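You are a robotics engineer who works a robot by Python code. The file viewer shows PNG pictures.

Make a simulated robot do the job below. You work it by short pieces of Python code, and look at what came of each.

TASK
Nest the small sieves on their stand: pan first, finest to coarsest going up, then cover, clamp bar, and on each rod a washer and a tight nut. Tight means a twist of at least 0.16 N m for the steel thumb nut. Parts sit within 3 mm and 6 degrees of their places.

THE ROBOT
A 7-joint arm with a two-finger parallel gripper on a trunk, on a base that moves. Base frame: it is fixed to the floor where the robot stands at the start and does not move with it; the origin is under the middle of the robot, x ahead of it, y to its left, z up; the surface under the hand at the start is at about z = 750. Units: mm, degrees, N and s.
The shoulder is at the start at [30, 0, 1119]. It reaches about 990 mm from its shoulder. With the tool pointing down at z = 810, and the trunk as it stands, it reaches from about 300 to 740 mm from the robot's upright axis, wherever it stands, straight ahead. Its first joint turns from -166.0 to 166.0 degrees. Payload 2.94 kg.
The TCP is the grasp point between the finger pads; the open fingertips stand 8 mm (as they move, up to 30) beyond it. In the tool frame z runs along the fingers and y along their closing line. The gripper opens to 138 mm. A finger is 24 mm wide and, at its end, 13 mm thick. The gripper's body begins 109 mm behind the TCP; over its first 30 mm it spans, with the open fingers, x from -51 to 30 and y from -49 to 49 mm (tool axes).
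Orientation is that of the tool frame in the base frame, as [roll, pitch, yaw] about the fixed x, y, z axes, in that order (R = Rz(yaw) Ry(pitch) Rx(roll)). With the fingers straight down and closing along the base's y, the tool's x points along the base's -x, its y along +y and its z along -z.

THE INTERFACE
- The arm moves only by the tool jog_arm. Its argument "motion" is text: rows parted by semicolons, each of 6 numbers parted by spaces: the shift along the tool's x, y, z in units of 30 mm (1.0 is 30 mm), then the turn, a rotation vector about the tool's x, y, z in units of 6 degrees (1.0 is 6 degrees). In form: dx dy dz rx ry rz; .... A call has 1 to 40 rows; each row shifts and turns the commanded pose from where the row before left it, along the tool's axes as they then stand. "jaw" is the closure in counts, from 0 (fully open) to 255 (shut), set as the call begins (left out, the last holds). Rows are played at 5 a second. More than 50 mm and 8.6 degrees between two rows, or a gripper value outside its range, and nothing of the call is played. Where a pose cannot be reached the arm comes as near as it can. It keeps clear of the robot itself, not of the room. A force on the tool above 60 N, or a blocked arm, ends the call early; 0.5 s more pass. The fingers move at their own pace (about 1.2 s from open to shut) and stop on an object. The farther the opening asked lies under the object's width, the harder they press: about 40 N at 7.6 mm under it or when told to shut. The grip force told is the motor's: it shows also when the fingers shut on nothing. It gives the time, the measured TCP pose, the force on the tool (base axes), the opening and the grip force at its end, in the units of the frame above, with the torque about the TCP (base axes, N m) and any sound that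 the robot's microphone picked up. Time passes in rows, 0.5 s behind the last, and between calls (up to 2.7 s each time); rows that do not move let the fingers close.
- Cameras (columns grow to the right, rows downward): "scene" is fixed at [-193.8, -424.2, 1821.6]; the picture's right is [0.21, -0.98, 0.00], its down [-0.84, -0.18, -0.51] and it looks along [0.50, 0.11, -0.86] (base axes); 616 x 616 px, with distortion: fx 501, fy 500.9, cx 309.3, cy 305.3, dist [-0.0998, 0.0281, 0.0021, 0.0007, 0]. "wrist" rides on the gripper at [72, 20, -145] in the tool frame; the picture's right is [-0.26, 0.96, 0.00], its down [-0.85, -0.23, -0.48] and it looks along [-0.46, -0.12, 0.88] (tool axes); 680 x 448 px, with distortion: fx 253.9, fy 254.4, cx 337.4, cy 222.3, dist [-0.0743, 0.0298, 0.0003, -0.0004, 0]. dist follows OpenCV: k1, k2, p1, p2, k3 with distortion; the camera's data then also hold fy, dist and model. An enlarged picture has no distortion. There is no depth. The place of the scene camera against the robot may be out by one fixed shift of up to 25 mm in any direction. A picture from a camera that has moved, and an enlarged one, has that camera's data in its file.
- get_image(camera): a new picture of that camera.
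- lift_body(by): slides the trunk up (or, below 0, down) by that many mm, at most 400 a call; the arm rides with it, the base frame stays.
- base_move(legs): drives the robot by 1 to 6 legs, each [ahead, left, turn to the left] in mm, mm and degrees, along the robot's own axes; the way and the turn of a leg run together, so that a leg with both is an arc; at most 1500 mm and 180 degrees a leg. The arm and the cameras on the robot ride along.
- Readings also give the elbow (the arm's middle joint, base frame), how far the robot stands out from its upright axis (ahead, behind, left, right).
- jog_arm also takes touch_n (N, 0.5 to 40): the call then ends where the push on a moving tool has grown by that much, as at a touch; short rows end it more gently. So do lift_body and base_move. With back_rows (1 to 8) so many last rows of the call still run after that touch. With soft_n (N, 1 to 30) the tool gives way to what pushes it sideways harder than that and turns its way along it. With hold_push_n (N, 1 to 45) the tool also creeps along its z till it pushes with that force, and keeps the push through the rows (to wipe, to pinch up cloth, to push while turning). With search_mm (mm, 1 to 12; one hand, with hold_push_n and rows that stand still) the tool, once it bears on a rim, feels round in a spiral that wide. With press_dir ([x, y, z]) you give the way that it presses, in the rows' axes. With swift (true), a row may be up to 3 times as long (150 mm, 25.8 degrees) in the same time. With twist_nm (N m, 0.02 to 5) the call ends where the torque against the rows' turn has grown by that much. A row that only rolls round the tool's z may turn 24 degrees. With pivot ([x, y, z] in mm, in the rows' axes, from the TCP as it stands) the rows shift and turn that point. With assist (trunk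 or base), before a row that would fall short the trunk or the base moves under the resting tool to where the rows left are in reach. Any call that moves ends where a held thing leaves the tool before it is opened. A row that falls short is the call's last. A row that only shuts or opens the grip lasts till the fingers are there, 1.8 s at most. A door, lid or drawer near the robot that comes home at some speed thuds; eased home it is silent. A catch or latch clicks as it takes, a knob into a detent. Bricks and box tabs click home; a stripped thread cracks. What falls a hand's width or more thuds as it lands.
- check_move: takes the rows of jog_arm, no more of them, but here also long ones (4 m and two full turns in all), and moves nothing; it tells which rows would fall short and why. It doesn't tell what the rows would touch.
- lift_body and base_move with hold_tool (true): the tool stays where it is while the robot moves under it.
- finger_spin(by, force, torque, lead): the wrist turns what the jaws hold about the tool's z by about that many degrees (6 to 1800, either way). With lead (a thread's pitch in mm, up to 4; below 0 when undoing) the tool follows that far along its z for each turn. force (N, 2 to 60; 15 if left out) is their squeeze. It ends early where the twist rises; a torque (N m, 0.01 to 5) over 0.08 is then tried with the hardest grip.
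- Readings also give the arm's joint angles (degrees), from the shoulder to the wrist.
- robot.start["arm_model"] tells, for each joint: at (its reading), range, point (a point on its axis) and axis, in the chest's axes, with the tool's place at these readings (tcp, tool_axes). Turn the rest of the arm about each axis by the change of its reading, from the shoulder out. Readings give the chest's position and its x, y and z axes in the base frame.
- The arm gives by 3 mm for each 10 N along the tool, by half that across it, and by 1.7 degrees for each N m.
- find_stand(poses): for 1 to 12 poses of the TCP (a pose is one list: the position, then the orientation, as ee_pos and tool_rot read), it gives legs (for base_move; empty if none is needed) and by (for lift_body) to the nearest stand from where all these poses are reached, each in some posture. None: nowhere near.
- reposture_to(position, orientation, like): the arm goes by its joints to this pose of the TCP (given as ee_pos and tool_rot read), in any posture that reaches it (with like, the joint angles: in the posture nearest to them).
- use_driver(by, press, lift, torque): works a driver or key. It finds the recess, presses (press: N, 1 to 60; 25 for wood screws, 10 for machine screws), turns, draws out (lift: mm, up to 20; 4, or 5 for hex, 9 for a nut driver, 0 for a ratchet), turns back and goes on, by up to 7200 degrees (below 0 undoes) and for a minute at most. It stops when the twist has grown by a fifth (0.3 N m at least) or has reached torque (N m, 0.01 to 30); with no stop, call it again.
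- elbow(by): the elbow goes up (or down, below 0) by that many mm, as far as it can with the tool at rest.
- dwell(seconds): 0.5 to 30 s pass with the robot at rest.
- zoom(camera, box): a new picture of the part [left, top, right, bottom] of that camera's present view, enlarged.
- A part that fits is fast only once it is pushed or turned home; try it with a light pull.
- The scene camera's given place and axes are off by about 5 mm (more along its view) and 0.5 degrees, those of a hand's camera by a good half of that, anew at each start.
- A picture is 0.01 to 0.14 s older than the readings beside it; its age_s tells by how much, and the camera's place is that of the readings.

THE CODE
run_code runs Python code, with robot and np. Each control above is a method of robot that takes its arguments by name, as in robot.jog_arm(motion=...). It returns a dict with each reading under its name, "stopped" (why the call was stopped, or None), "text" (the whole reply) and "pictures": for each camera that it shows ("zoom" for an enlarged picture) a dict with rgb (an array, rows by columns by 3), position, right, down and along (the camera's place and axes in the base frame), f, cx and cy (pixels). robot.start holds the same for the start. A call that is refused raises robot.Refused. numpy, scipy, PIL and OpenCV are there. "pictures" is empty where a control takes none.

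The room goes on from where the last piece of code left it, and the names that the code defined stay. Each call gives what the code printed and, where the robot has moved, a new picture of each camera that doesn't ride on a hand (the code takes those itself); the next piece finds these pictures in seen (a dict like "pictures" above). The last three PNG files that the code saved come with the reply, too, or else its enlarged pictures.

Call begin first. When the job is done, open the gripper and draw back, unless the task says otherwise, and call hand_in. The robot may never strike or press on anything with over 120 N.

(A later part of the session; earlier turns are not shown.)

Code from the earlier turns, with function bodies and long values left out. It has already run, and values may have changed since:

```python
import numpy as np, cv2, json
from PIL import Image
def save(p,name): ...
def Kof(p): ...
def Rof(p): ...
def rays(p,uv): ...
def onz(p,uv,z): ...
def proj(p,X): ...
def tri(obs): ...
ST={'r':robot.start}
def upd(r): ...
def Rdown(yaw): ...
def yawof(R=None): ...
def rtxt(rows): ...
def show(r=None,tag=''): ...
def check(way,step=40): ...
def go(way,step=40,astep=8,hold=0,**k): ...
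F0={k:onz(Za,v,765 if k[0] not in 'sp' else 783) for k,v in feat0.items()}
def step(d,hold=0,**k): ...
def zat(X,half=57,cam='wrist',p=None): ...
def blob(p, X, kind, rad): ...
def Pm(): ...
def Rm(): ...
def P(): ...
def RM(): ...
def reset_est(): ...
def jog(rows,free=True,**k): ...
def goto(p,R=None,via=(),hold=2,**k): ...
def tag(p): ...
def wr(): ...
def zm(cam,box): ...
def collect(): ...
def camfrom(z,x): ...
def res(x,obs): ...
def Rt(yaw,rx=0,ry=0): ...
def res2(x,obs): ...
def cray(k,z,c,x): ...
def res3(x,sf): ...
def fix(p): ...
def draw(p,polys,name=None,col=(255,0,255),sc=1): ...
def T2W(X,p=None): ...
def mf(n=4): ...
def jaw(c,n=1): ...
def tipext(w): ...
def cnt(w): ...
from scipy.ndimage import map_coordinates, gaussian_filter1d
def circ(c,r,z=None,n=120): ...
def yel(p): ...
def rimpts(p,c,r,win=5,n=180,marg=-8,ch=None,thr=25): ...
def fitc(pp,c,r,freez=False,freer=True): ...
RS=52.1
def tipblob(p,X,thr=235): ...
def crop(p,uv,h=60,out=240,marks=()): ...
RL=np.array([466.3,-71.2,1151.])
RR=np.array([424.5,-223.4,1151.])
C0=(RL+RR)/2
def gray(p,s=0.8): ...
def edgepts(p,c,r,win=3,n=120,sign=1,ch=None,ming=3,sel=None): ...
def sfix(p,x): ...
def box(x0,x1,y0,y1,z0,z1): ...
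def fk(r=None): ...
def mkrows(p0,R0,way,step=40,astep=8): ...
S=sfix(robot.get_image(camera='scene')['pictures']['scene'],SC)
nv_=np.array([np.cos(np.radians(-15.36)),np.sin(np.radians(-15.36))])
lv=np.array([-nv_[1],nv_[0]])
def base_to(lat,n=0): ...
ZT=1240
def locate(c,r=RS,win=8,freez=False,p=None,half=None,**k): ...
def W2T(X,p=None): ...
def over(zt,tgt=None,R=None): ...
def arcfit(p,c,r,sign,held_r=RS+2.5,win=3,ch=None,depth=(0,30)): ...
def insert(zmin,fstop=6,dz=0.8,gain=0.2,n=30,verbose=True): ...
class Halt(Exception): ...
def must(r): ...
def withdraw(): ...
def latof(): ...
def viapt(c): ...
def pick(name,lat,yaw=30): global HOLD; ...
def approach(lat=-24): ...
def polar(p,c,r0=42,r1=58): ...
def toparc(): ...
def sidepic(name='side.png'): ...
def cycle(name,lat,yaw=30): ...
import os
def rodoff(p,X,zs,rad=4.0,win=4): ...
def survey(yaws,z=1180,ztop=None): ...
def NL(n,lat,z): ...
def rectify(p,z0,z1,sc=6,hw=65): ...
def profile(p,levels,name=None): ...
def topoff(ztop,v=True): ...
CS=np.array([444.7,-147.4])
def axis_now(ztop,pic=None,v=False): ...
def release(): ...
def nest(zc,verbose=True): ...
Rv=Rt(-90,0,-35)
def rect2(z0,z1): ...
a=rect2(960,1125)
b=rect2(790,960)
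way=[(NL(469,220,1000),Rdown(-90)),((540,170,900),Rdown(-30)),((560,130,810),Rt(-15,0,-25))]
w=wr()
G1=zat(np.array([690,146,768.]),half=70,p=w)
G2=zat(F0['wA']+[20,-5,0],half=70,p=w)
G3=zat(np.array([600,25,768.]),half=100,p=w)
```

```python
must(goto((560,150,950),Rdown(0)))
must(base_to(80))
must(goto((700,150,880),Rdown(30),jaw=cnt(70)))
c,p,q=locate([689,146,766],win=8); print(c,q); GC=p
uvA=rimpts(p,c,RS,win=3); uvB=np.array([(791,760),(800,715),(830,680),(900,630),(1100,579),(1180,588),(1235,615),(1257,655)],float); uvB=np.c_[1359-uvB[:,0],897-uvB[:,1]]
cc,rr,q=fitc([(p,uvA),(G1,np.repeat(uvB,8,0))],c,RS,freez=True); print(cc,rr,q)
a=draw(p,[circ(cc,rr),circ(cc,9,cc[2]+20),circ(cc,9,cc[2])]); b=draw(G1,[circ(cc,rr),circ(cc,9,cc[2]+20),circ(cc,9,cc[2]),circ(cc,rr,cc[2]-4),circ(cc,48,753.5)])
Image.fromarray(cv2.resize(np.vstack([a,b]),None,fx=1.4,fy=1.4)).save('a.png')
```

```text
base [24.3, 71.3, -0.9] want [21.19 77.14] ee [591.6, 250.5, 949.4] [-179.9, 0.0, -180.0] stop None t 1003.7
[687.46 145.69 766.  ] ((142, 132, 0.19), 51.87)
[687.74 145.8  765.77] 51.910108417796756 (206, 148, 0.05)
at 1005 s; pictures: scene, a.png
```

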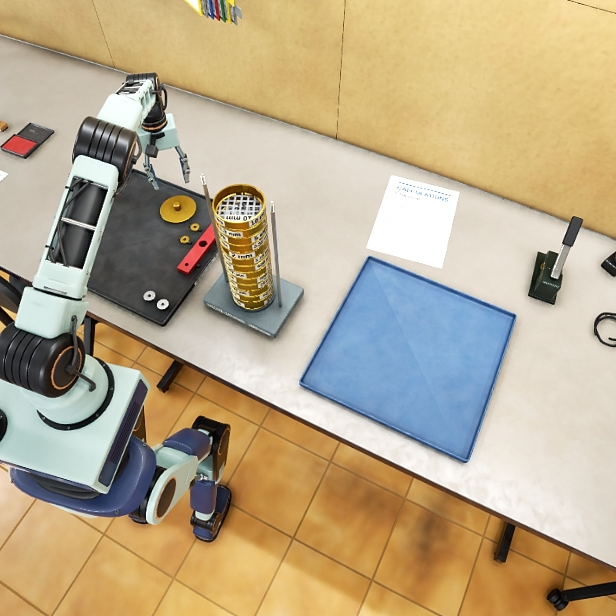

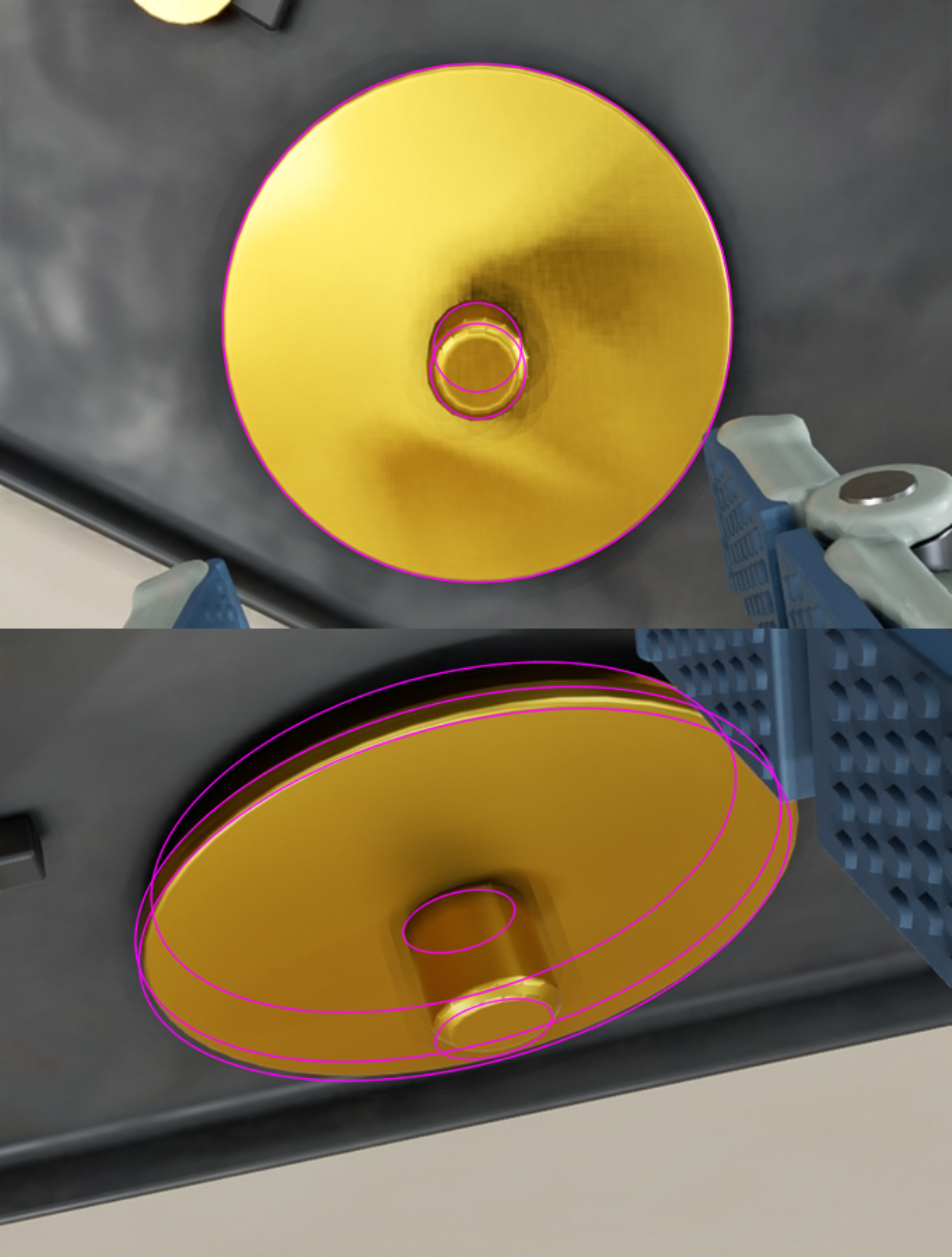

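```python
R=Rdown(30); RC=52.0
must(goto((cc[0],cc[1],825),R,jaw=cnt(40))); c,p,q=locate(cc,r=RC,freez=True,win=3); print(c,q)
must(goto((c[0],c[1],798),R,step=6,touch_n=3)); c,p,q=locate(c,r=RC,freez=True,win=3); h=W2T(c); print(h,q)
for i in range(2):
    if np.linalg.norm(h[:2])>0.6 or abs(h[2]-32.5)>1:
        must(goto((c[0],c[1],c[2]+32.5),R)); c,p,q=locate(c,r=RC,freez=True,win=3); h=W2T(c); print(h,q)
a=draw(p,[circ(c,RC)])
jaw(cnt(13)); r=jog([np.zeros(6)]*3); print('grip',r['gripper_width'],r['grip_force'],r['mean force'])
must(step((0,0,50),hold=2,step=10)); f=mf(6)
c,p,q=locate(T2W(h),r=RC,freez=True,win=3); HOLD=W2T(c); print('held',HOLD,q,'F',f)
Image.fromarray(np.hstack([a,draw(p,[circ(c,RC)])])).save('a.png')
```

```text
[687.29 145.72 766.49] ((87, 86, 0.05), 52.0)
[-1.02 -1.05 31.2 ] ((81, 79, 0.04), 52.0)
[ 0.56  0.52 32.18] ((86, 84, 0.05), 52.0)
[-0.3   0.36 33.28] ((86, 84, 0.04), 52.0)
grip 19.4 31.2 [-0.33, -0.35, 0.01]
held [-0.35 -0.13 33.25] ((87, 85, 0.05), 52.0) F [-0.28  0.04 -1.5 ]
at 1014 s; pictures: scene, a.png
```

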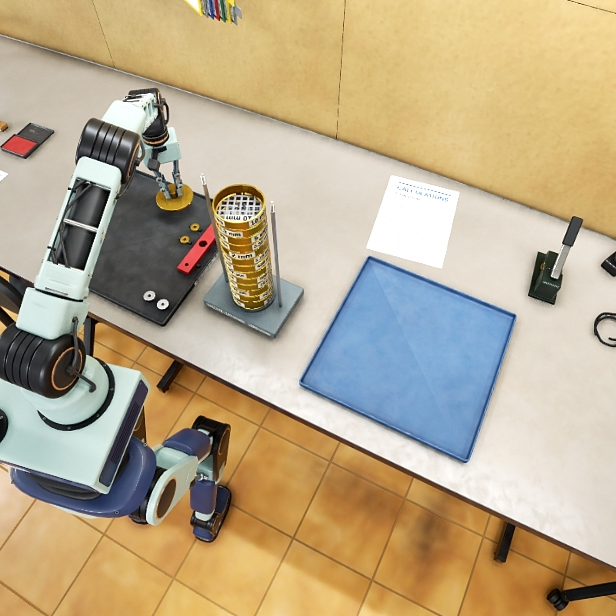

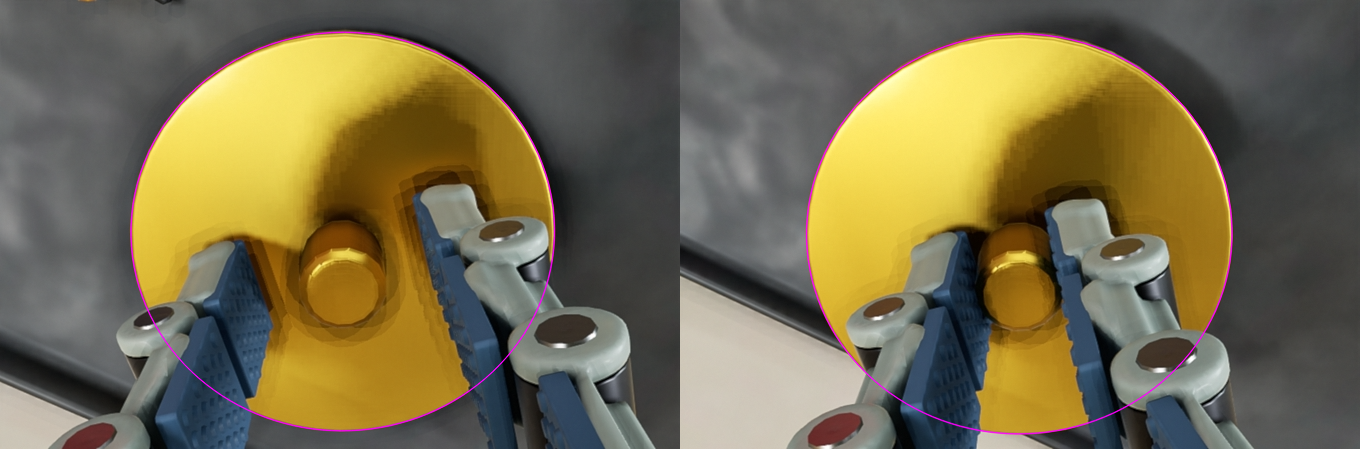

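```python
RY=Rdown(-15.36)
c=P(); must(go([((c[0],c[1],980),None),((560,150,1150),RY),((520,130,ZT),RY)],step=30,hold=1))
must(base_to(-24))
must(goto(over(ZT,R=RY),RY,step=30))
zc=1112.8+12.5+HOLD[2]; print(zc)
must(goto(over(zc+6,R=RY),RY,step=10,touch_n=3)); show()
def tipfit(p,X,r=3.0):
    c=X.copy(); best=None
    G=cv2.GaussianBlur(p['rgb'].astype(np.float32),(0,0),0.8); gx=cv2.Sobel(G,cv2.CV_32F,1,0);gy=cv2.Sobel(G,cv2.CV_32F,0,1)
    M=np.sqrt(np.sqrt((gx**2+gy**2).sum(2)))
    ring=circ([0,0,0],r,n=48)[:-1]; inn=np.vstack([circ([0,0,0],r*k,n=24)[:-1] for k in(0.4,0.75)])
    def score(dx,dy):
        o=X+[dx,dy,0]; a=proj(p,ring+o); b=proj(p,inn+o)
        return map_coordinates(M,[a[:,1],a[:,0]],order=1).mean()-map_coordinates(M,[b[:,1],b[:,0]],order=1).mean()
    bx=by=0
    for w_,st in((3.5,0.25),(0.3,0.05)):
        g=np.arange(-w_,w_+1e-6,st); sc=[(score(bx+a,by+b),bx+a,by+b) for a in g for b in g]; s_,bx,by=max(sc)
    return X+[bx,by,0],s_
def tips(pic=None,which='LR'):
    w=wr(); out={};ims=[]
    for k,X in (('L',RL),('R',RR)):
        if k not in which: continue
        p=zat(X,p=w); c,s_=tipfit(p,X); out[k]=c; out['s'+k]=round(float(s_),1); out['o']=p['position']
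        ims.append(crop(p,proj(p,c),h=80,out=320,marks=[proj(p,circ(c,3.0))]))
    if pic: Image.fromarray(np.hstack(ims)).save(pic)
    if len(which)==2:
        k=157.9/np.linalg.norm(out['L']-out['R'])
        for j in 'LR': out[j]=out['o']+(out[j]-out['o'])*k
        out['C']=(out['L']+out['R'])/2
    return out
print(tips('a.png')); save(wr(),'b.png'); print(T2W(HOLD))
```

```text
base [-12.8, -20.8, -0.8] want [ -6.36 -23.14] ee [489.0, 35.9, 1240.6] [-179.9, -0.2, 164.8] stop None t 1019.9
1158.5501320396788
 t 1025.3 pos [445.6, -145.9, 1165.0] rot [179.9, 0.4, 164.9] F [0.0, -0.2, -1.3] T [-0.01, 0.01, 0.02] w 19.4 g 31.1 stop None
{'L': array([ 466.1 ,  -71.6 , 1151.19]), 'sL': 21.9, 'o': array([ 383.38, -112.84, 1304.66]), 'R': array([ 423.55, -223.66, 1151.19]), 'sR': 19.5, 'C': array([ 444.82, -147.63, 1151.19])}
[ 445.21 -146.95 1131.46]
at 1025 s; pictures: scene, a.png, b.png
```

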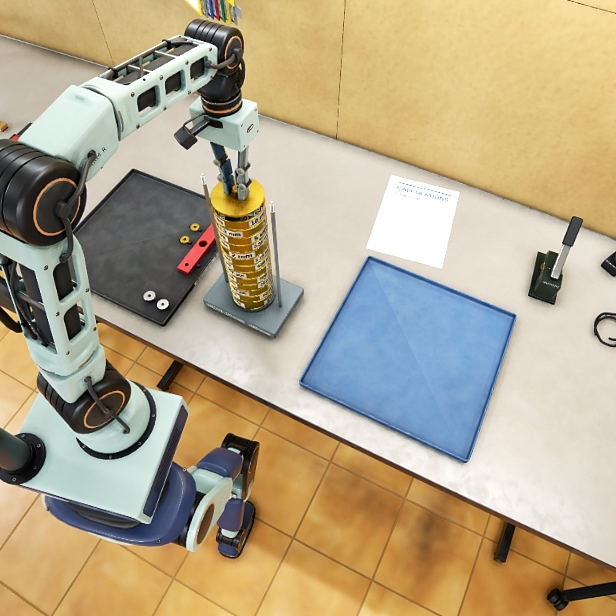

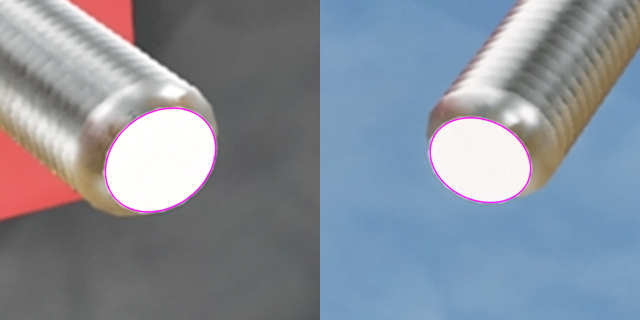

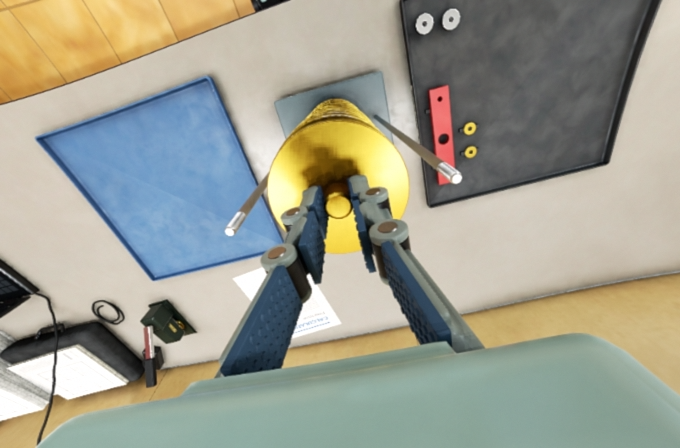

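```python
for i in range(3):
    e=tips()['C'][:2]-T2W(HOLD)[:2]; print('err',e)
    if np.linalg.norm(e)<0.5: break
    must(step((e[0],e[1],0),hold=3,free=False))
rows=mkrows(P(),RM(),[(P()*[1,1,0]+[0,0,zc-13],None)],step=1); r=jog(rows,touch_n=2.5); print(' touch depth',round(zc-Pm()[2],1))
f=insert(zc-18); print(' seated depth',round(zc-Pm()[2],1),f)
c,p,q=locate(T2W(HOLD),r=RC,freez=True,win=3); t=tips(); print(W2T(c),q,'cover-axis',c-t['C'])
u,v=proj(S,np.r_[CS,1120]); save(zm('scene',[u-52,v-52,u+52,v+52]),'a.png')
```

```text
err [-0.39 -0.68]
err [-0.74  0.48]
err [ 0.22 -0.25]
 touch depth 9.9
[ 444.5 -147.2 1147.9] [ 444.3 -145.6 1148.2] [ 0.28 -0.2   2.2 ] [-0.06, 0.01, 0.02]
[ 444.5 -147.2 1147.1] [ 444.2 -145.6 1148.2] [ 0.53 -0.22  2.6 ] [-0.04, 0.02, -0.02]
[ 444.5 -147.2 1146.3] [ 444.2 -145.6 1148.2] [ 0.01 -0.08  5.14] [-0.05, 0.05, -0.01]
[ 444.5 -147.2 1145.5] [ 444.  -145.6 1148.2] [1.99 0.28 7.18] [-0.06, 0.03, -0.01]
 seated depth 10.4 [1.99 0.28 7.18]
[-0.29 -0.29 33.38] ((89, 86, 0.05), 52.0) cover-axis [ -0.73   0.24 -36.14]
at 1037 s; pictures: scene, a.png
```

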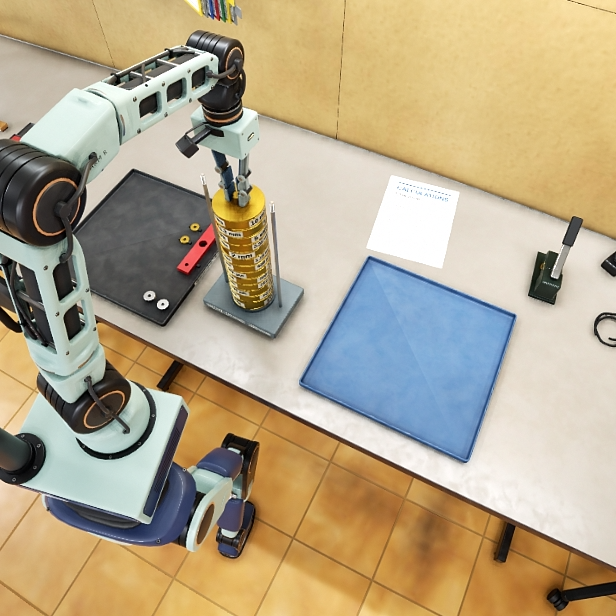

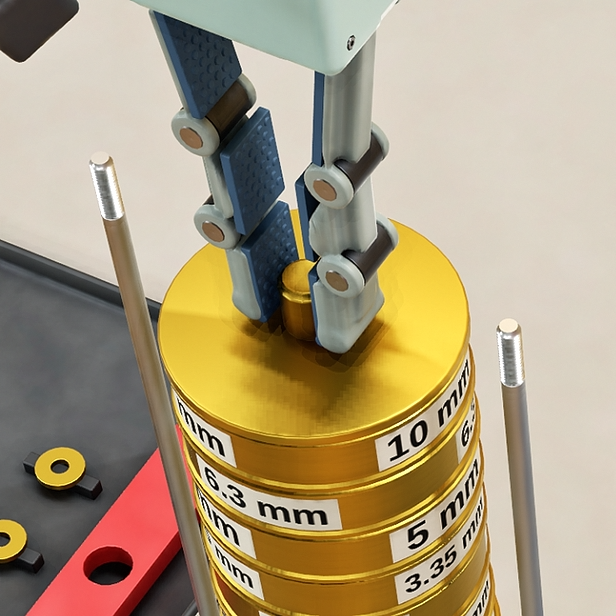

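```python
step((0.3,0,2.4),hold=2,free=False); print(mf(3))
jaw(cnt(40)); jog([np.zeros(6)]*2); reset_est()
must(goto((CS[0],CS[1],1185),RY,step=10,touch_n=4))
c,p,q=locate([CS[0],CS[1],1115],r=RC,freez=True,win=3); t=tips(); print(c,q,'cover-axis',c-t['C']); COV=c-t['C']
must(base_to(40)) if False else None
way=[((CS[0],CS[1],ZT),RY),(NL(480,260,ZT),RY),(NL(530,260,1000),RY),(NL(570,200,880),RY)]
print(check(way)); must(go(way,hold=2)); print(ST['r']['elbow'],ST['r']['joint angles'])
w=wr(); save(w,'a.png')
B=[zat(np.r_[F0[k][:2],772],p=w) for k in('barN','barM','barF')]
Image.fromarray(np.vstack([b['rgb'] for b in B])).save('b.png')
```

```text
[0.22 0.05 0.39]
[ 444.23 -146.77 1114.  ] ((89, 88, 0.05), 52.0) cover-axis [ -0.56   0.34 -35.87]
every row is in reach
[312.6, -39.0, 1333.4] [4.7, 48.4, 18.5, 80.8, -17.0, 53.8, 32.5]
at 1046 s; pictures: scene, a.png, b.png
```

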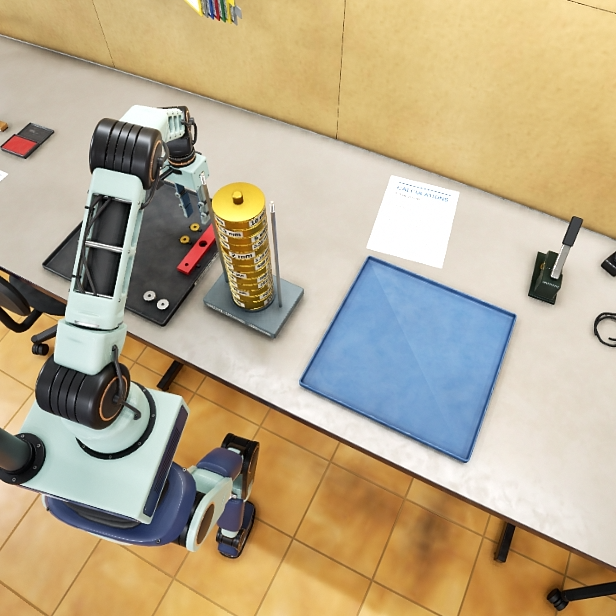

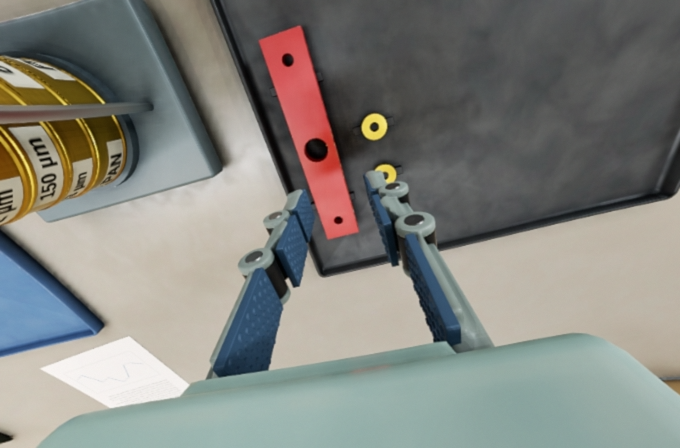

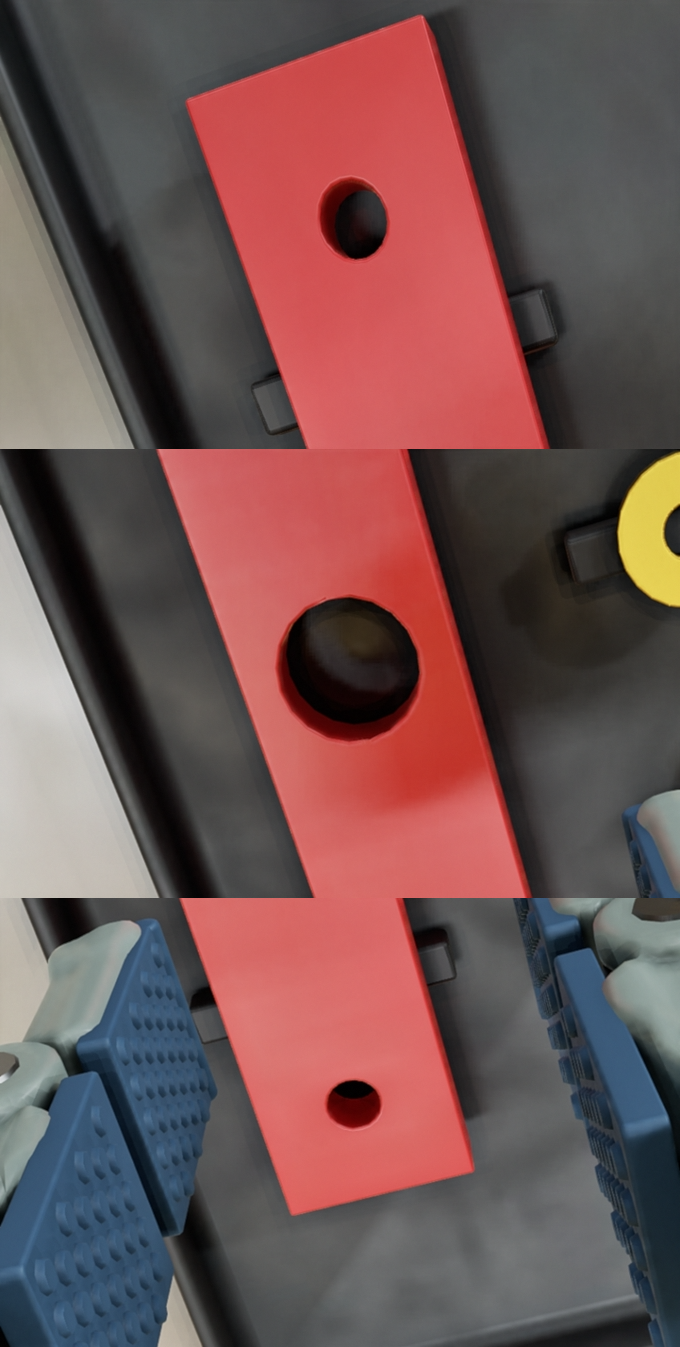

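```python
def green(p): return cv2.GaussianBlur(p['rgb'][...,1].astype(np.float32)+0.5*p['rgb'][...,0].astype(np.float32),(0,0),0.8)
def holefit(p,X,r,wins=(4,2,1),ch=None,sign=1,freer=False):
    ch=green(p) if ch is None else ch; c=np.array(X,float)
    for wn in wins:
        uv=edgepts(p,c,r,win=min(wn,r*0.9),n=72,sign=sign,ch=ch); c,rr,q=fitc([(p,uv)],c,r,freer=False)
    c2,rr,q2=fitc([(p,uv)],c,r,freer=True)
    return (c2 if freer else c),rr,q
def armclear(r=None):
    pts,axs,tcp=fk(r); best=1e9
    for a,b,rad in((pts[1],pts[3],60),(pts[3],pts[5],50)):
        Xs=a+np.outer(np.linspace(0,1,40),b-a)
        for Rr in(RL,RR):
            d=np.sqrt(((Xs[:,:2]-Rr[:2])**2).sum(1)+np.maximum(0,Xs[:,2]-Rr[2])**2).min()-rad-4; best=min(best,d)
    return round(float(best))
print('clear',armclear())
H={}
for k,b,uv,r in(('N',B[0],(353,219),5),('M',B[1],(350,668-449),12),('F',B[2],(354,1105-898),5)):
    X=onz(b,uv,772.); H[k]=holefit(b,X,r,wins=(1.5,1),freer=True); print(k,H[k])
print(np.linalg.norm(H['N'][0]-H['F'][0]))
cor=onz(B[0],[(187,101),(425,15)],772.); cor2=onz(B[2],[(292,1215-898),(474,1170-898)],772.); print(np.linalg.norm(cor[0]-cor[1]),np.linalg.norm(cor[0]-cor2[0]))
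must(base_to(150)); print('clear',armclear(),ST['r']['elbow'])
```

```text
clear 56
N (array([499.71,  50.69, 772.  ]), np.float64(5.057494260701421), (72, 72, 0.05))
M (array([576.42,  30.93, 772.  ]), np.float64(11.622827790626548), (72, 41, 0.23))
F (array([653.07,  11.45, 772.  ]), np.float64(5.003292036480963), (72, 72, 0.05))
158.29713785081395
36.300557000606844 198.11974146039697
base [46.2, 144.6, -0.9] want [ 39.73 144.64] ee [653.4, 205.6, 878.8] [-179.9, -0.4, 164.8] stop None t 1048.4
clear 202 [367.5, 126.4, 1332.8]
at 1048 s; pictures: scene
```

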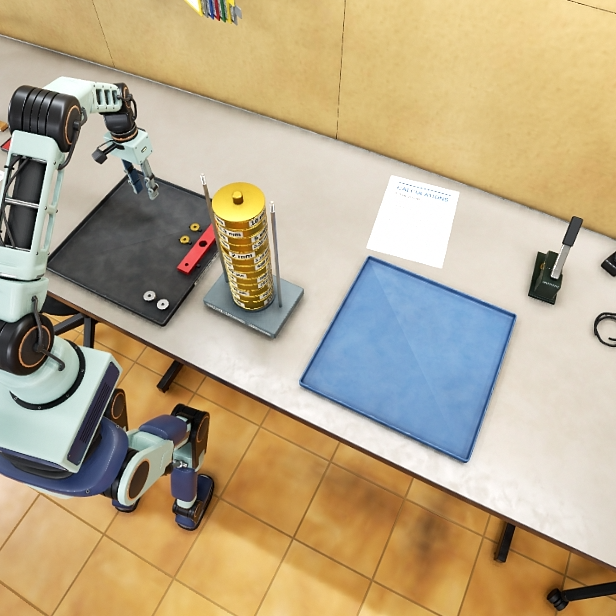

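```python
bc=(H['N'][0]+H['F'][0])/2; d=H['F'][0]-H['N'][0]; by=np.degrees(np.arctan2(d[1],d[0])); print(bc,by)
for uv in((75,700-449),(105,700-449),(135,700-449)):
    X=onz(B[1],uv,764.); print((X-bc)[:2]@lv)
RB=Rdown(by)
def barfit(c,yaw,pic=None,wins=(3.5,2,1)):
    e=np.array([np.cos(np.radians(yaw)),np.sin(np.radians(yaw)),0]); w=wr(); out=[];ims=[];qs=[]
    for s in(-1,1):
        X=c+s*79*e; p=zat(X,p=w); X,rr,q=holefit(p,X,5.0,wins=wins); out.append(X); qs.append((q,round(float(rr),2))); ims.append(crop(p,proj(p,X),h=80,out=320,marks=[proj(p,circ(X,5))]))
    k=157.9/np.linalg.norm(out[0]-out[1]); o=w['position']; out=[o+(X-o)*k for X in out]; d=out[1]-out[0]
    if pic: Image.fromarray(np.hstack(ims)).save(pic)
    return (out[0]+out[1])/2,np.degrees(np.arctan2(d[1],d[0])),qs,out
must(goto((bc[0],bc[1],880),RB,jaw=cnt(45))); print('clear',armclear())
must(goto((bc[0],bc[1],812),RB,step=10,touch_n=4)); print('clear',armclear())
bc,by,qs,hs=barfit(bc,by,'a.png'); print(bc,by,qs,W2T(bc)); save(wr(),'b.png')
```

```text
[576.39  31.07 772.  ] -14.35348768614366
-47.86268210570838
-42.89706415489165
-37.93120137869436
clear 71
clear 54
[575.99  31.13 773.04] -14.264115834665638 [((72, 72, 0.1), 5.09), ((72, 72, 0.04), 4.99)] [ 0.04  0.36 38.61]
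at 1053 s; pictures: scene, a.png, b.png
```

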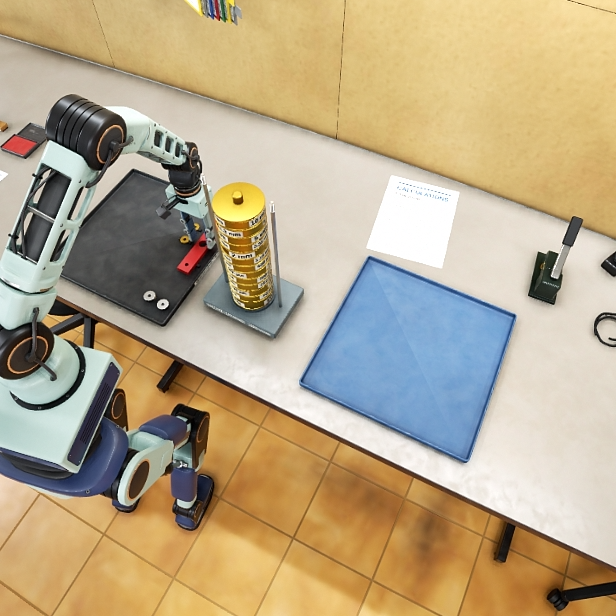

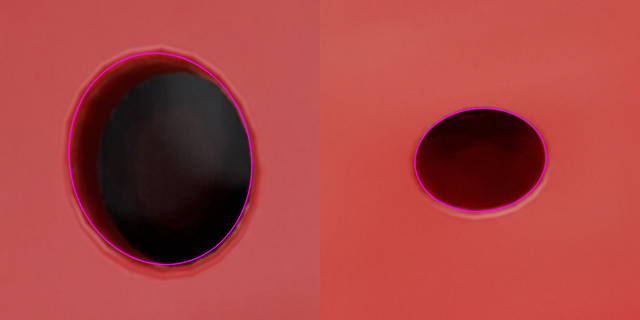

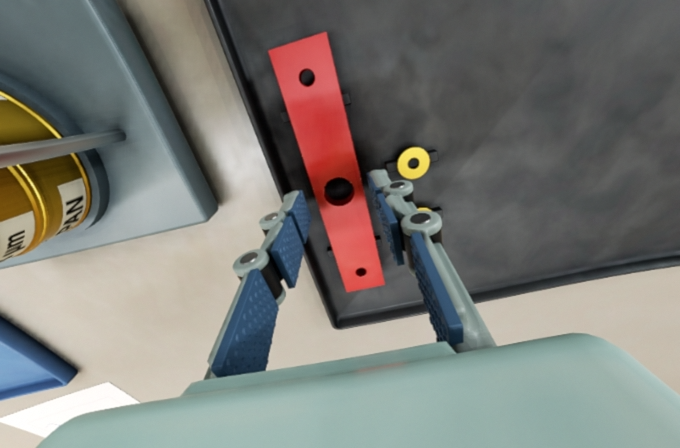

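```python
a=onz(G3,(1359-868,448-122),772.5); zs=np.arange(750,772,0.1); e=[np.linalg.norm(onz(G3,(1359-870,448-156),z)[:2]-a[:2]) for z in zs]; print('bar bottom',zs[np.argmin(e)],min(e))
RB=Rdown(by)
must(goto((bc[0],bc[1],bc[2]+21.0),RB,step=3,touch_n=3)); print('clear',armclear())
bc,by,qs,hs=barfit(bc,by); h=W2T(bc); print(h,by,qs)
for i in range(2):
    if abs(h[1])>0.7 or abs(h[0])>1.5 or abs(h[2]-21)>0.8:
        must(goto((bc[0],bc[1],bc[2]+21.0),Rdown(by),touch_n=3)); bc,by,qs,hs=barfit(bc,by); h=W2T(bc); print(h,by,qs)
jaw(cnt(28)); r=jog([np.zeros(6)]*3); print('grip',r['gripper_width'],r['grip_force'],r['mean force'])
must(step((0,0,40),hold=2,step=8)); print(mf(6))
bc,by,qs,hs=barfit(T2W(h),yawof(),'a.png'); HOLD=W2T(bc); HN,HF=W2T(hs[0]),W2T(hs[1]); print(HOLD,HN,HF,by-yawof(),qs); save(wr(),'b.png')
```

```text
bar bottom 758.900000000002 0.4178300928078106
clear 52
[ 0.71  0.45 22.03] -14.216226959728619 [((72, 72, 0.05), 5.03), ((72, 72, 0.05), 4.94)]
[ 0.24 -0.61 20.75] -14.168108366214863 [((72, 72, 0.1), 5.07), ((72, 72, 0.04), 4.99)]
grip 36.0 39.6 [-0.15, -0.13, 0.38]
[ 0.07 -0.2  -2.06]
[ 0.23 -0.44 20.86] [79.18 -0.73 20.83] [-78.72  -0.15  20.88] 0.2120650405695681 [((72, 72, 0.09), 5.06), ((72, 72, 0.05), 4.96)]
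at 1060 s; pictures: scene, a.png, b.png
```

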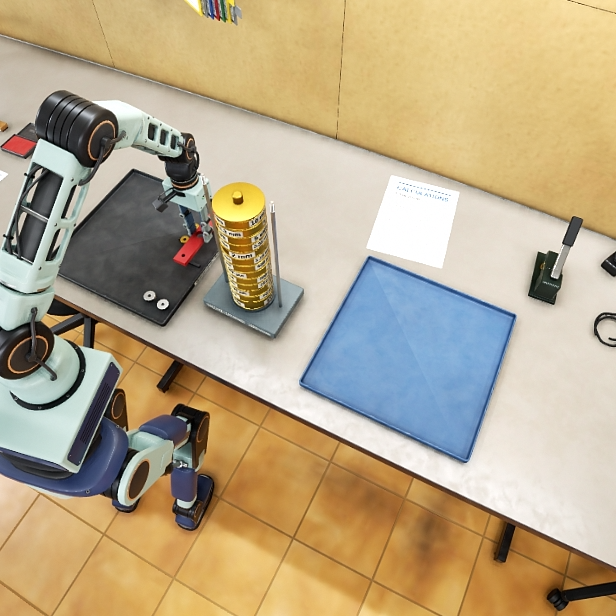

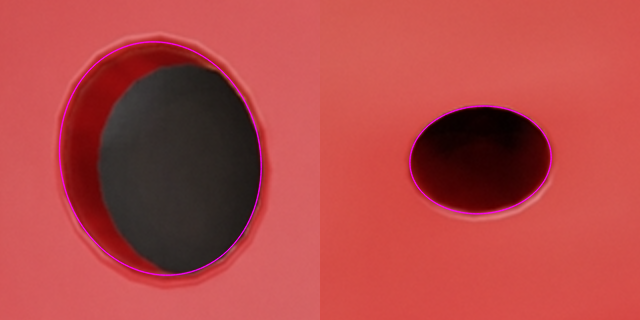

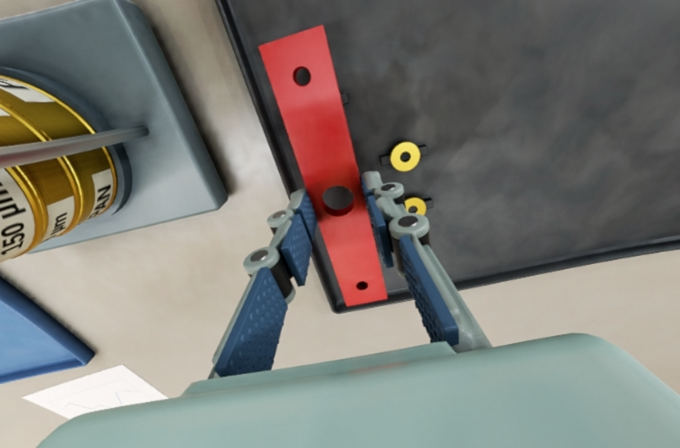

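```python
must(go([(NL(540,240,900),None),(NL(500,240,ZT),None)],step=30,hold=1)); print(armclear())
must(base_to(-24))
RBP=Rdown(74.3)
must(goto(P(),RBP))
# a look from the side first: both tips in view
off=nv_*45
must(goto(over(ZT,CS+off,RBP),RBP,step=30)); must(goto(over(1200,CS+off,RBP),RBP,step=10,touch_n=3))
save(wr(),'b.png')
t=tips('a.png'); print(t); d=t['L']-t['R']; ry=np.degrees(np.arctan2(d[1],d[0])); print('rod yaw',ry,'tool',yawof(),ST['r']['tool_rot'])
bc,by,qs,hs=barfit(T2W(HOLD),yawof(),wins=(1.5,1)); print(W2T(bc),by,qs)
```

```text
329
base [-5.2, -24.4, -1.3] want [ -6.36 -23.14] ee [495.5, -66.7, 1239.4] [-179.4, -0.1, 165.4] stop None t 1065.7
{'L': array([ 468.32,  -72.29, 1147.45]), 'sL': 2.4, 'o': array([ 453.42, -219.42, 1339.92]), 'R': array([ 422.28, -223.32, 1147.45]), 'sR': 16.7, 'C': array([ 445.3 , -147.8 , 1147.45])}
rod yaw 73.04404009839615 tool 74.33069691655241 [-179.8, 0.0, -105.6]
[ 0.09 -0.25 21.03] 74.43240810841091 [((72, 42, 0.28), 5.35), ((72, 72, 0.04), 4.98)]
at 1072 s; pictures: scene, b.png, a.png
```

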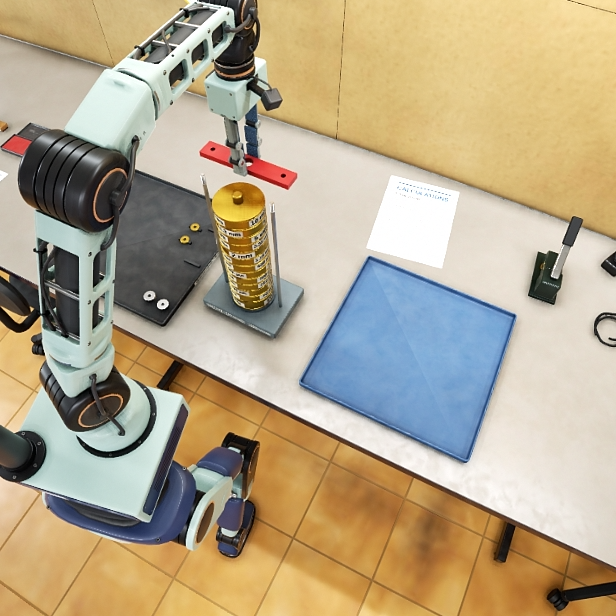

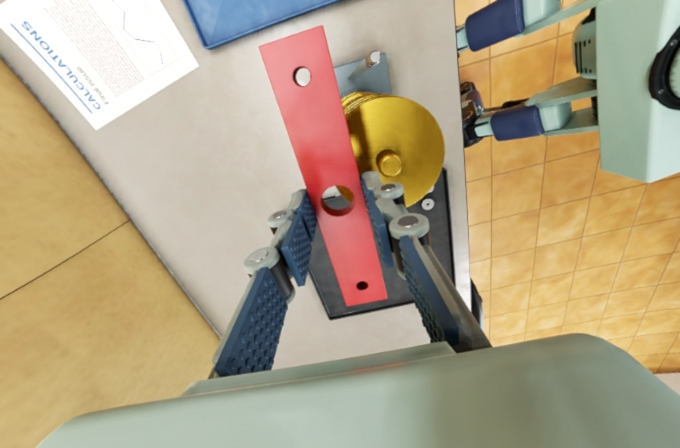

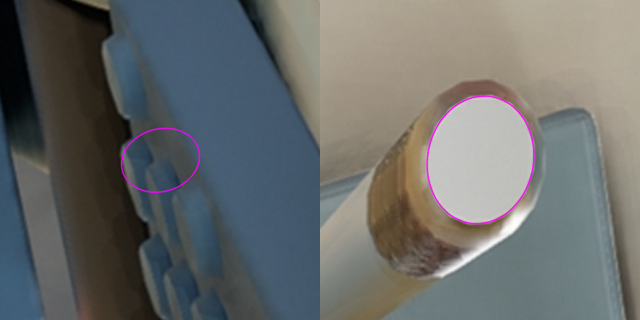

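```python
must(goto(over(1200,CS+nv_*31,RBP),RBP,step=10,touch_n=3))
t=tips('a.png'); print(t); d=t['L']-t['R']; ry=np.degrees(np.arctan2(d[1],d[0])); print('rod yaw',ry,'tool',yawof(),ST['r']['tool_rot'])
save(wr(),'b.png')
```

```text
{'L': array([ 466.34,  -70.98, 1150.39]), 'sL': 3.9, 'o': array([ 439.97, -216.19, 1340.03]), 'R': array([ 422.49, -222.67, 1150.39]), 'sR': 19.5, 'C': array([ 444.41, -146.83, 1150.39])}
rod yaw 73.87958698912615 tool 74.3263332405867 [-179.9, 0.0, -105.6]
at 1074 s; pictures: scene, a.png, b.png
```

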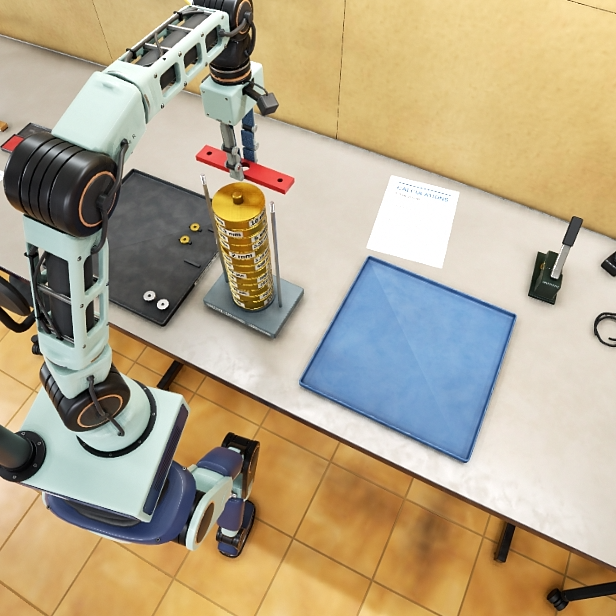

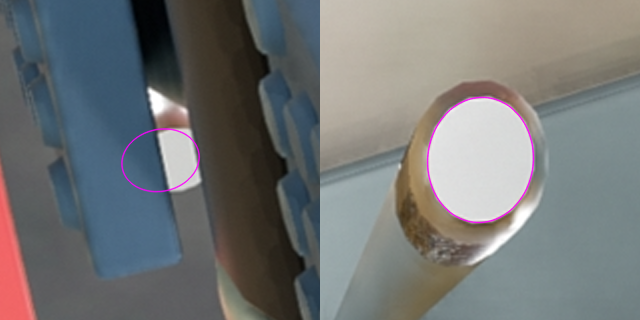

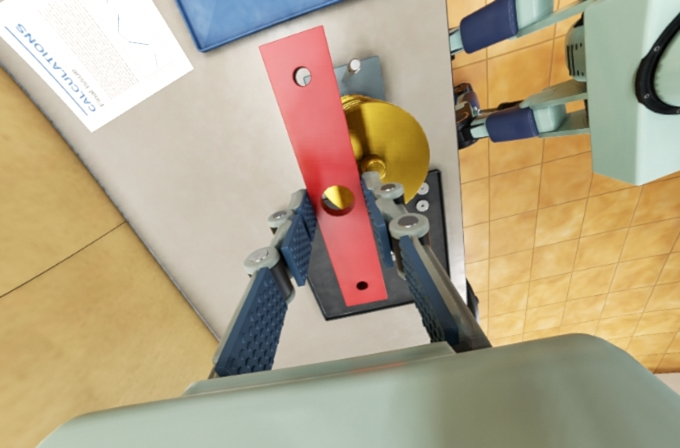

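```python
must(goto(over(1200,CS-nv_*31,RBP),RBP,step=10,touch_n=3))
t=tips('a.png'); print(t); d=t['L']-t['R']; ry=np.degrees(np.arctan2(d[1],d[0])); print('rod yaw',ry,'tool',yawof(),ST['r']['tool_rot'])
d=T2W(HF)-T2W(HN); print('bar yaw',np.degrees(np.arctan2(d[1],d[0])))
```

```text
{'L': array([ 466.98,  -70.29, 1150.83]), 'sL': 21.8, 'o': array([ 380.07, -199.83, 1340.22]), 'R': array([ 424.34, -222.32, 1150.83]), 'sR': 20.2, 'C': array([ 445.66, -146.3 , 1150.83])}
rod yaw 74.33397181571685 tool 74.32441371843287 [-179.9, 0.0, -105.6]
bar yaw 74.53647027633599
at 1077 s; pictures: scene, a.png
```

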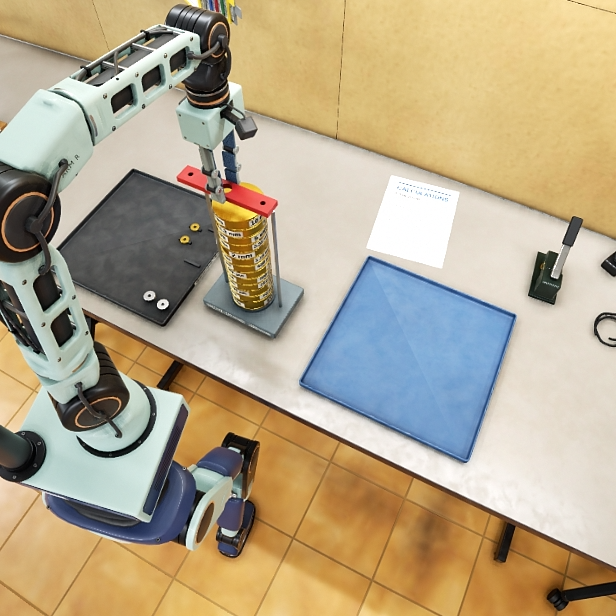

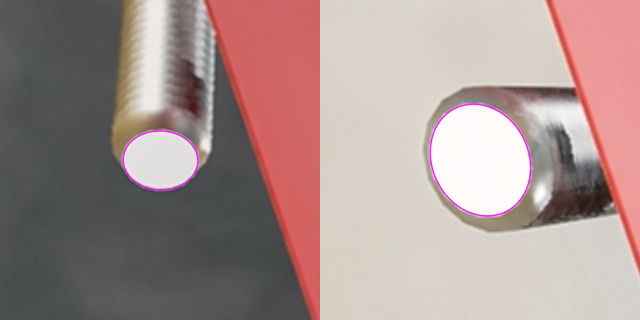

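```python
RBP=Rdown(74.15)
must(goto(over(1200,CS,RBP),RBP,step=10,touch_n=3)); must(goto(over(1189,CS,RBP),RBP,step=3,touch_n=2.5))
for i in range(4):
    t=tips('a.png','R'); e=t['R'][:2]-T2W(HN)[:2]; print('err',e,t['sR'],ST['r']['tool_rot'])
    if np.linalg.norm(e)<0.45 or i==3: break
    must(step((0.8*e[0],0.8*e[1],0),hold=3,free=False))
u,v=proj(S,np.r_[CS,1140]); save(zm('scene',[u-52,v-52,u+52,v+52]),'b.png')
```

```text
err [0.13 0.22] 16.8 [-179.9, 0.0, -105.6]
at 1080 s; pictures: scene, a.png, b.png
```

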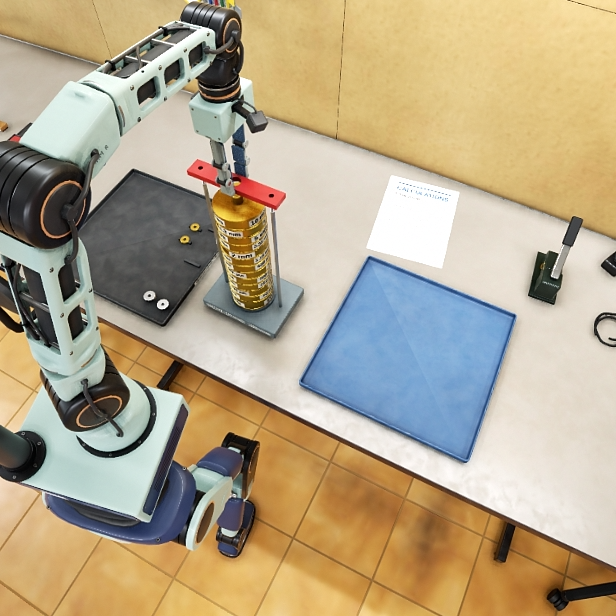

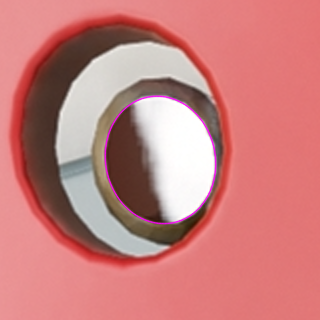

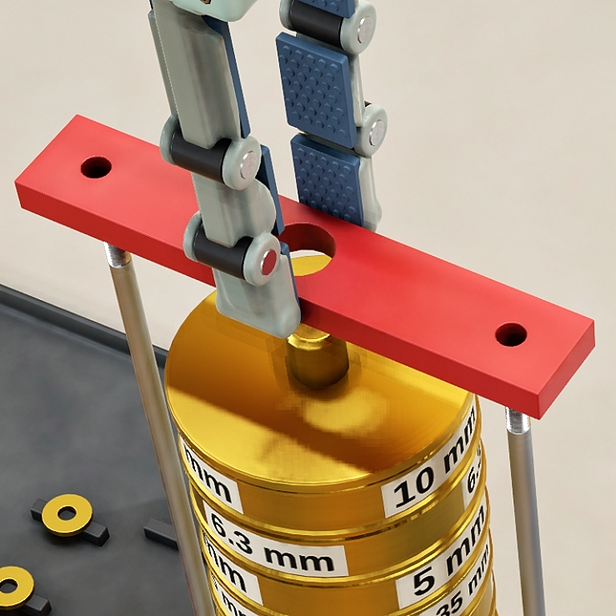

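```python
rows=mkrows(P(),RM(),[(P()*[1,1,0]+[0,0,1143],None)],step=1.2); r=jog(rows,touch_n=2.5); show(); print(mf())
u,v=proj(S,np.r_[CS,1140]); save(zm('scene',[u-52,v-52,u+52,v+52]),'b.png')
```

```text
t 1086.0 pos [443.4, -146.8, 1158.9] rot [-179.8, 0.2, -105.8] F [-0.4, -0.8, -2.5] T [0.0, 0.0, 0.0] w 36.0 g 39.5 stop stopped in row 28: the force on the tool changed by as much as was asked; the commanded pose now lies on the row's line, as far along as the tool got
[-0.05 -0.18 -2.07]
at 1087 s; pictures: scene, b.png
```

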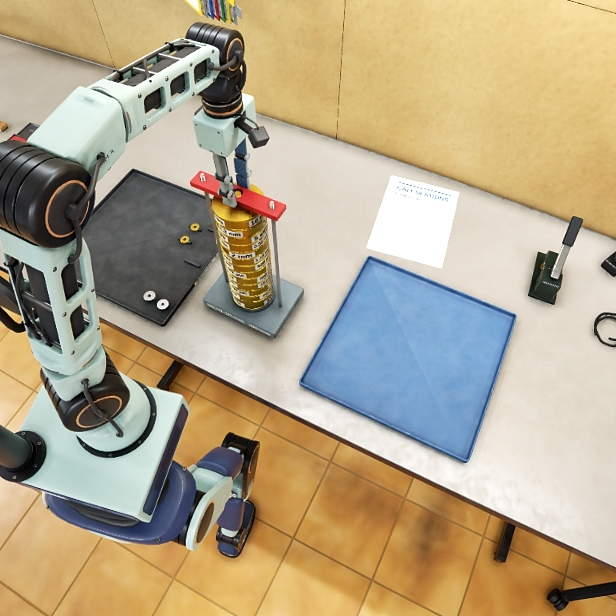

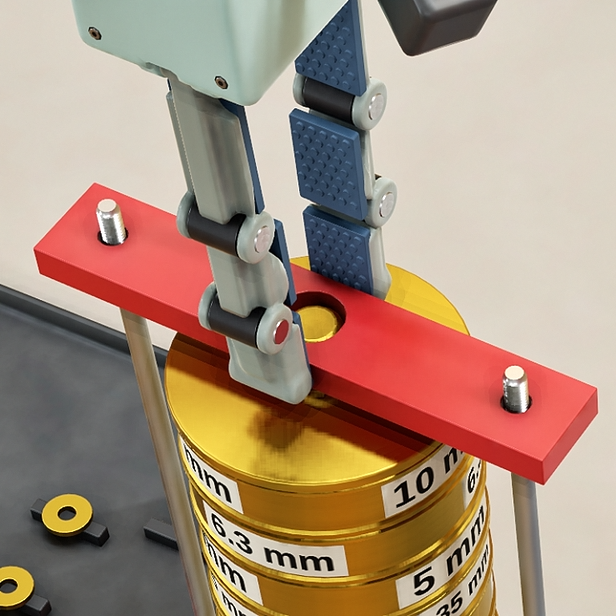

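```python
f=insert(1140,fstop=5,dz=1.0)
t=tips('a.png'); print(t, 'hole err R',t['R']-T2W(HN),'L',t['L']-T2W(HF))
u,v=proj(S,np.r_[CS,1130]); save(zm('scene',[u-52,v-52,u+52,v+52]),'b.png')
```

```text
[ 443.4 -146.8 1157.9] [ 443.5 -146.7 1158.5] [-0.03 -0.18 -1.87] [0.01, -0.01, 0.02]
[ 443.4 -146.8 1156.9] [ 444.4 -147.  1156.4] [ 0.19 -0.5  -2.22] [0.0, 0.0, -0.01]
[ 443.4 -146.8 1155.9] [ 444.  -147.5 1154.7] [-0.03  0.38 -1.8 ] [0.0, 0.04, -0.02]
[ 443.4 -146.8 1154.9] [ 444.1 -147.  1154.4] [-0.06  0.1  -2.26] [-0.02, -0.01, 0.0]
[ 443.4 -146.8 1153.9] [ 444.2 -146.9 1152.8] [-0.01 -0.01 -1.89] [0.01, 0.0, -0.01]
[ 443.4 -146.8 1152.9] [ 444.7 -145.6 1152.3] [ 1.12  0.08 -1.82] [0.01, -0.04, -0.06]
[ 443.62 -146.8  1151.9 ] [ 443.8 -146.  1154. ] [ 0.3  -0.13 -2.02] [-0.01, -0.01, 0.0]
[ 443.62 -146.8  1150.9 ] [ 444.5 -146.7 1151.5] [-0.11 -0.29 -2.06] [0.01, -0.01, 0.01]
[ 443.62 -146.8  1149.9 ] [ 444.1 -146.2 1150.2] [ 1.22 -0.36 -1.85] [-0.02, -0.06, -0.03]
[ 443.87 -146.8  1148.9 ] [ 443.9 -146.7 1148.4] [ 0.3   0.04 -1.92] [-0.04, 0.01, -0.01]
[ 443.87 -146.8  1147.9 ] [ 444.1 -146.9 1147.6] [ 0.11  0.11 -1.44] [-0.06, -0.01, -0.03]
[ 443.87 -146.8  1146.9 ] [ 444.1 -146.9 1147.5] [-0.19 -0.08 -0.11] [-0.04, 0.03, -0.01]
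[ 443.87 -146.8  1145.9 ] [ 444.  -146.9 1147.5] [ 0.16 -0.1   2.41] [-0.07, -0.05, 0.03]
[ 443.87 -146.8  1144.9 ] [ 444.2 -146.8 1147.5] [-1.7  -0.19  4.72] [-0.05, -0.05, -0.02]
[ 443.53 -146.8  1143.9 ] [ 444.1 -146.8 1147.4] [ 0.23 -0.03  6.77] [-0.06, -0.1, 0.01]
{'L': array([ 465.75,  -70.82, 1148.15]), 'sL': 16.5, 'o': array([ 408.47, -207.85, 1283.73]), 'R': array([ 423.16, -222.87, 1148.15]), 'sR': 18.7, 'C': array([ 444.46, -146.84, 1148.15])} hole err R [ 0.39  0.27 25.35] L [ 0.56  0.22 24.86]
at 1104 s; pictures: scene, a.png, b.png
```

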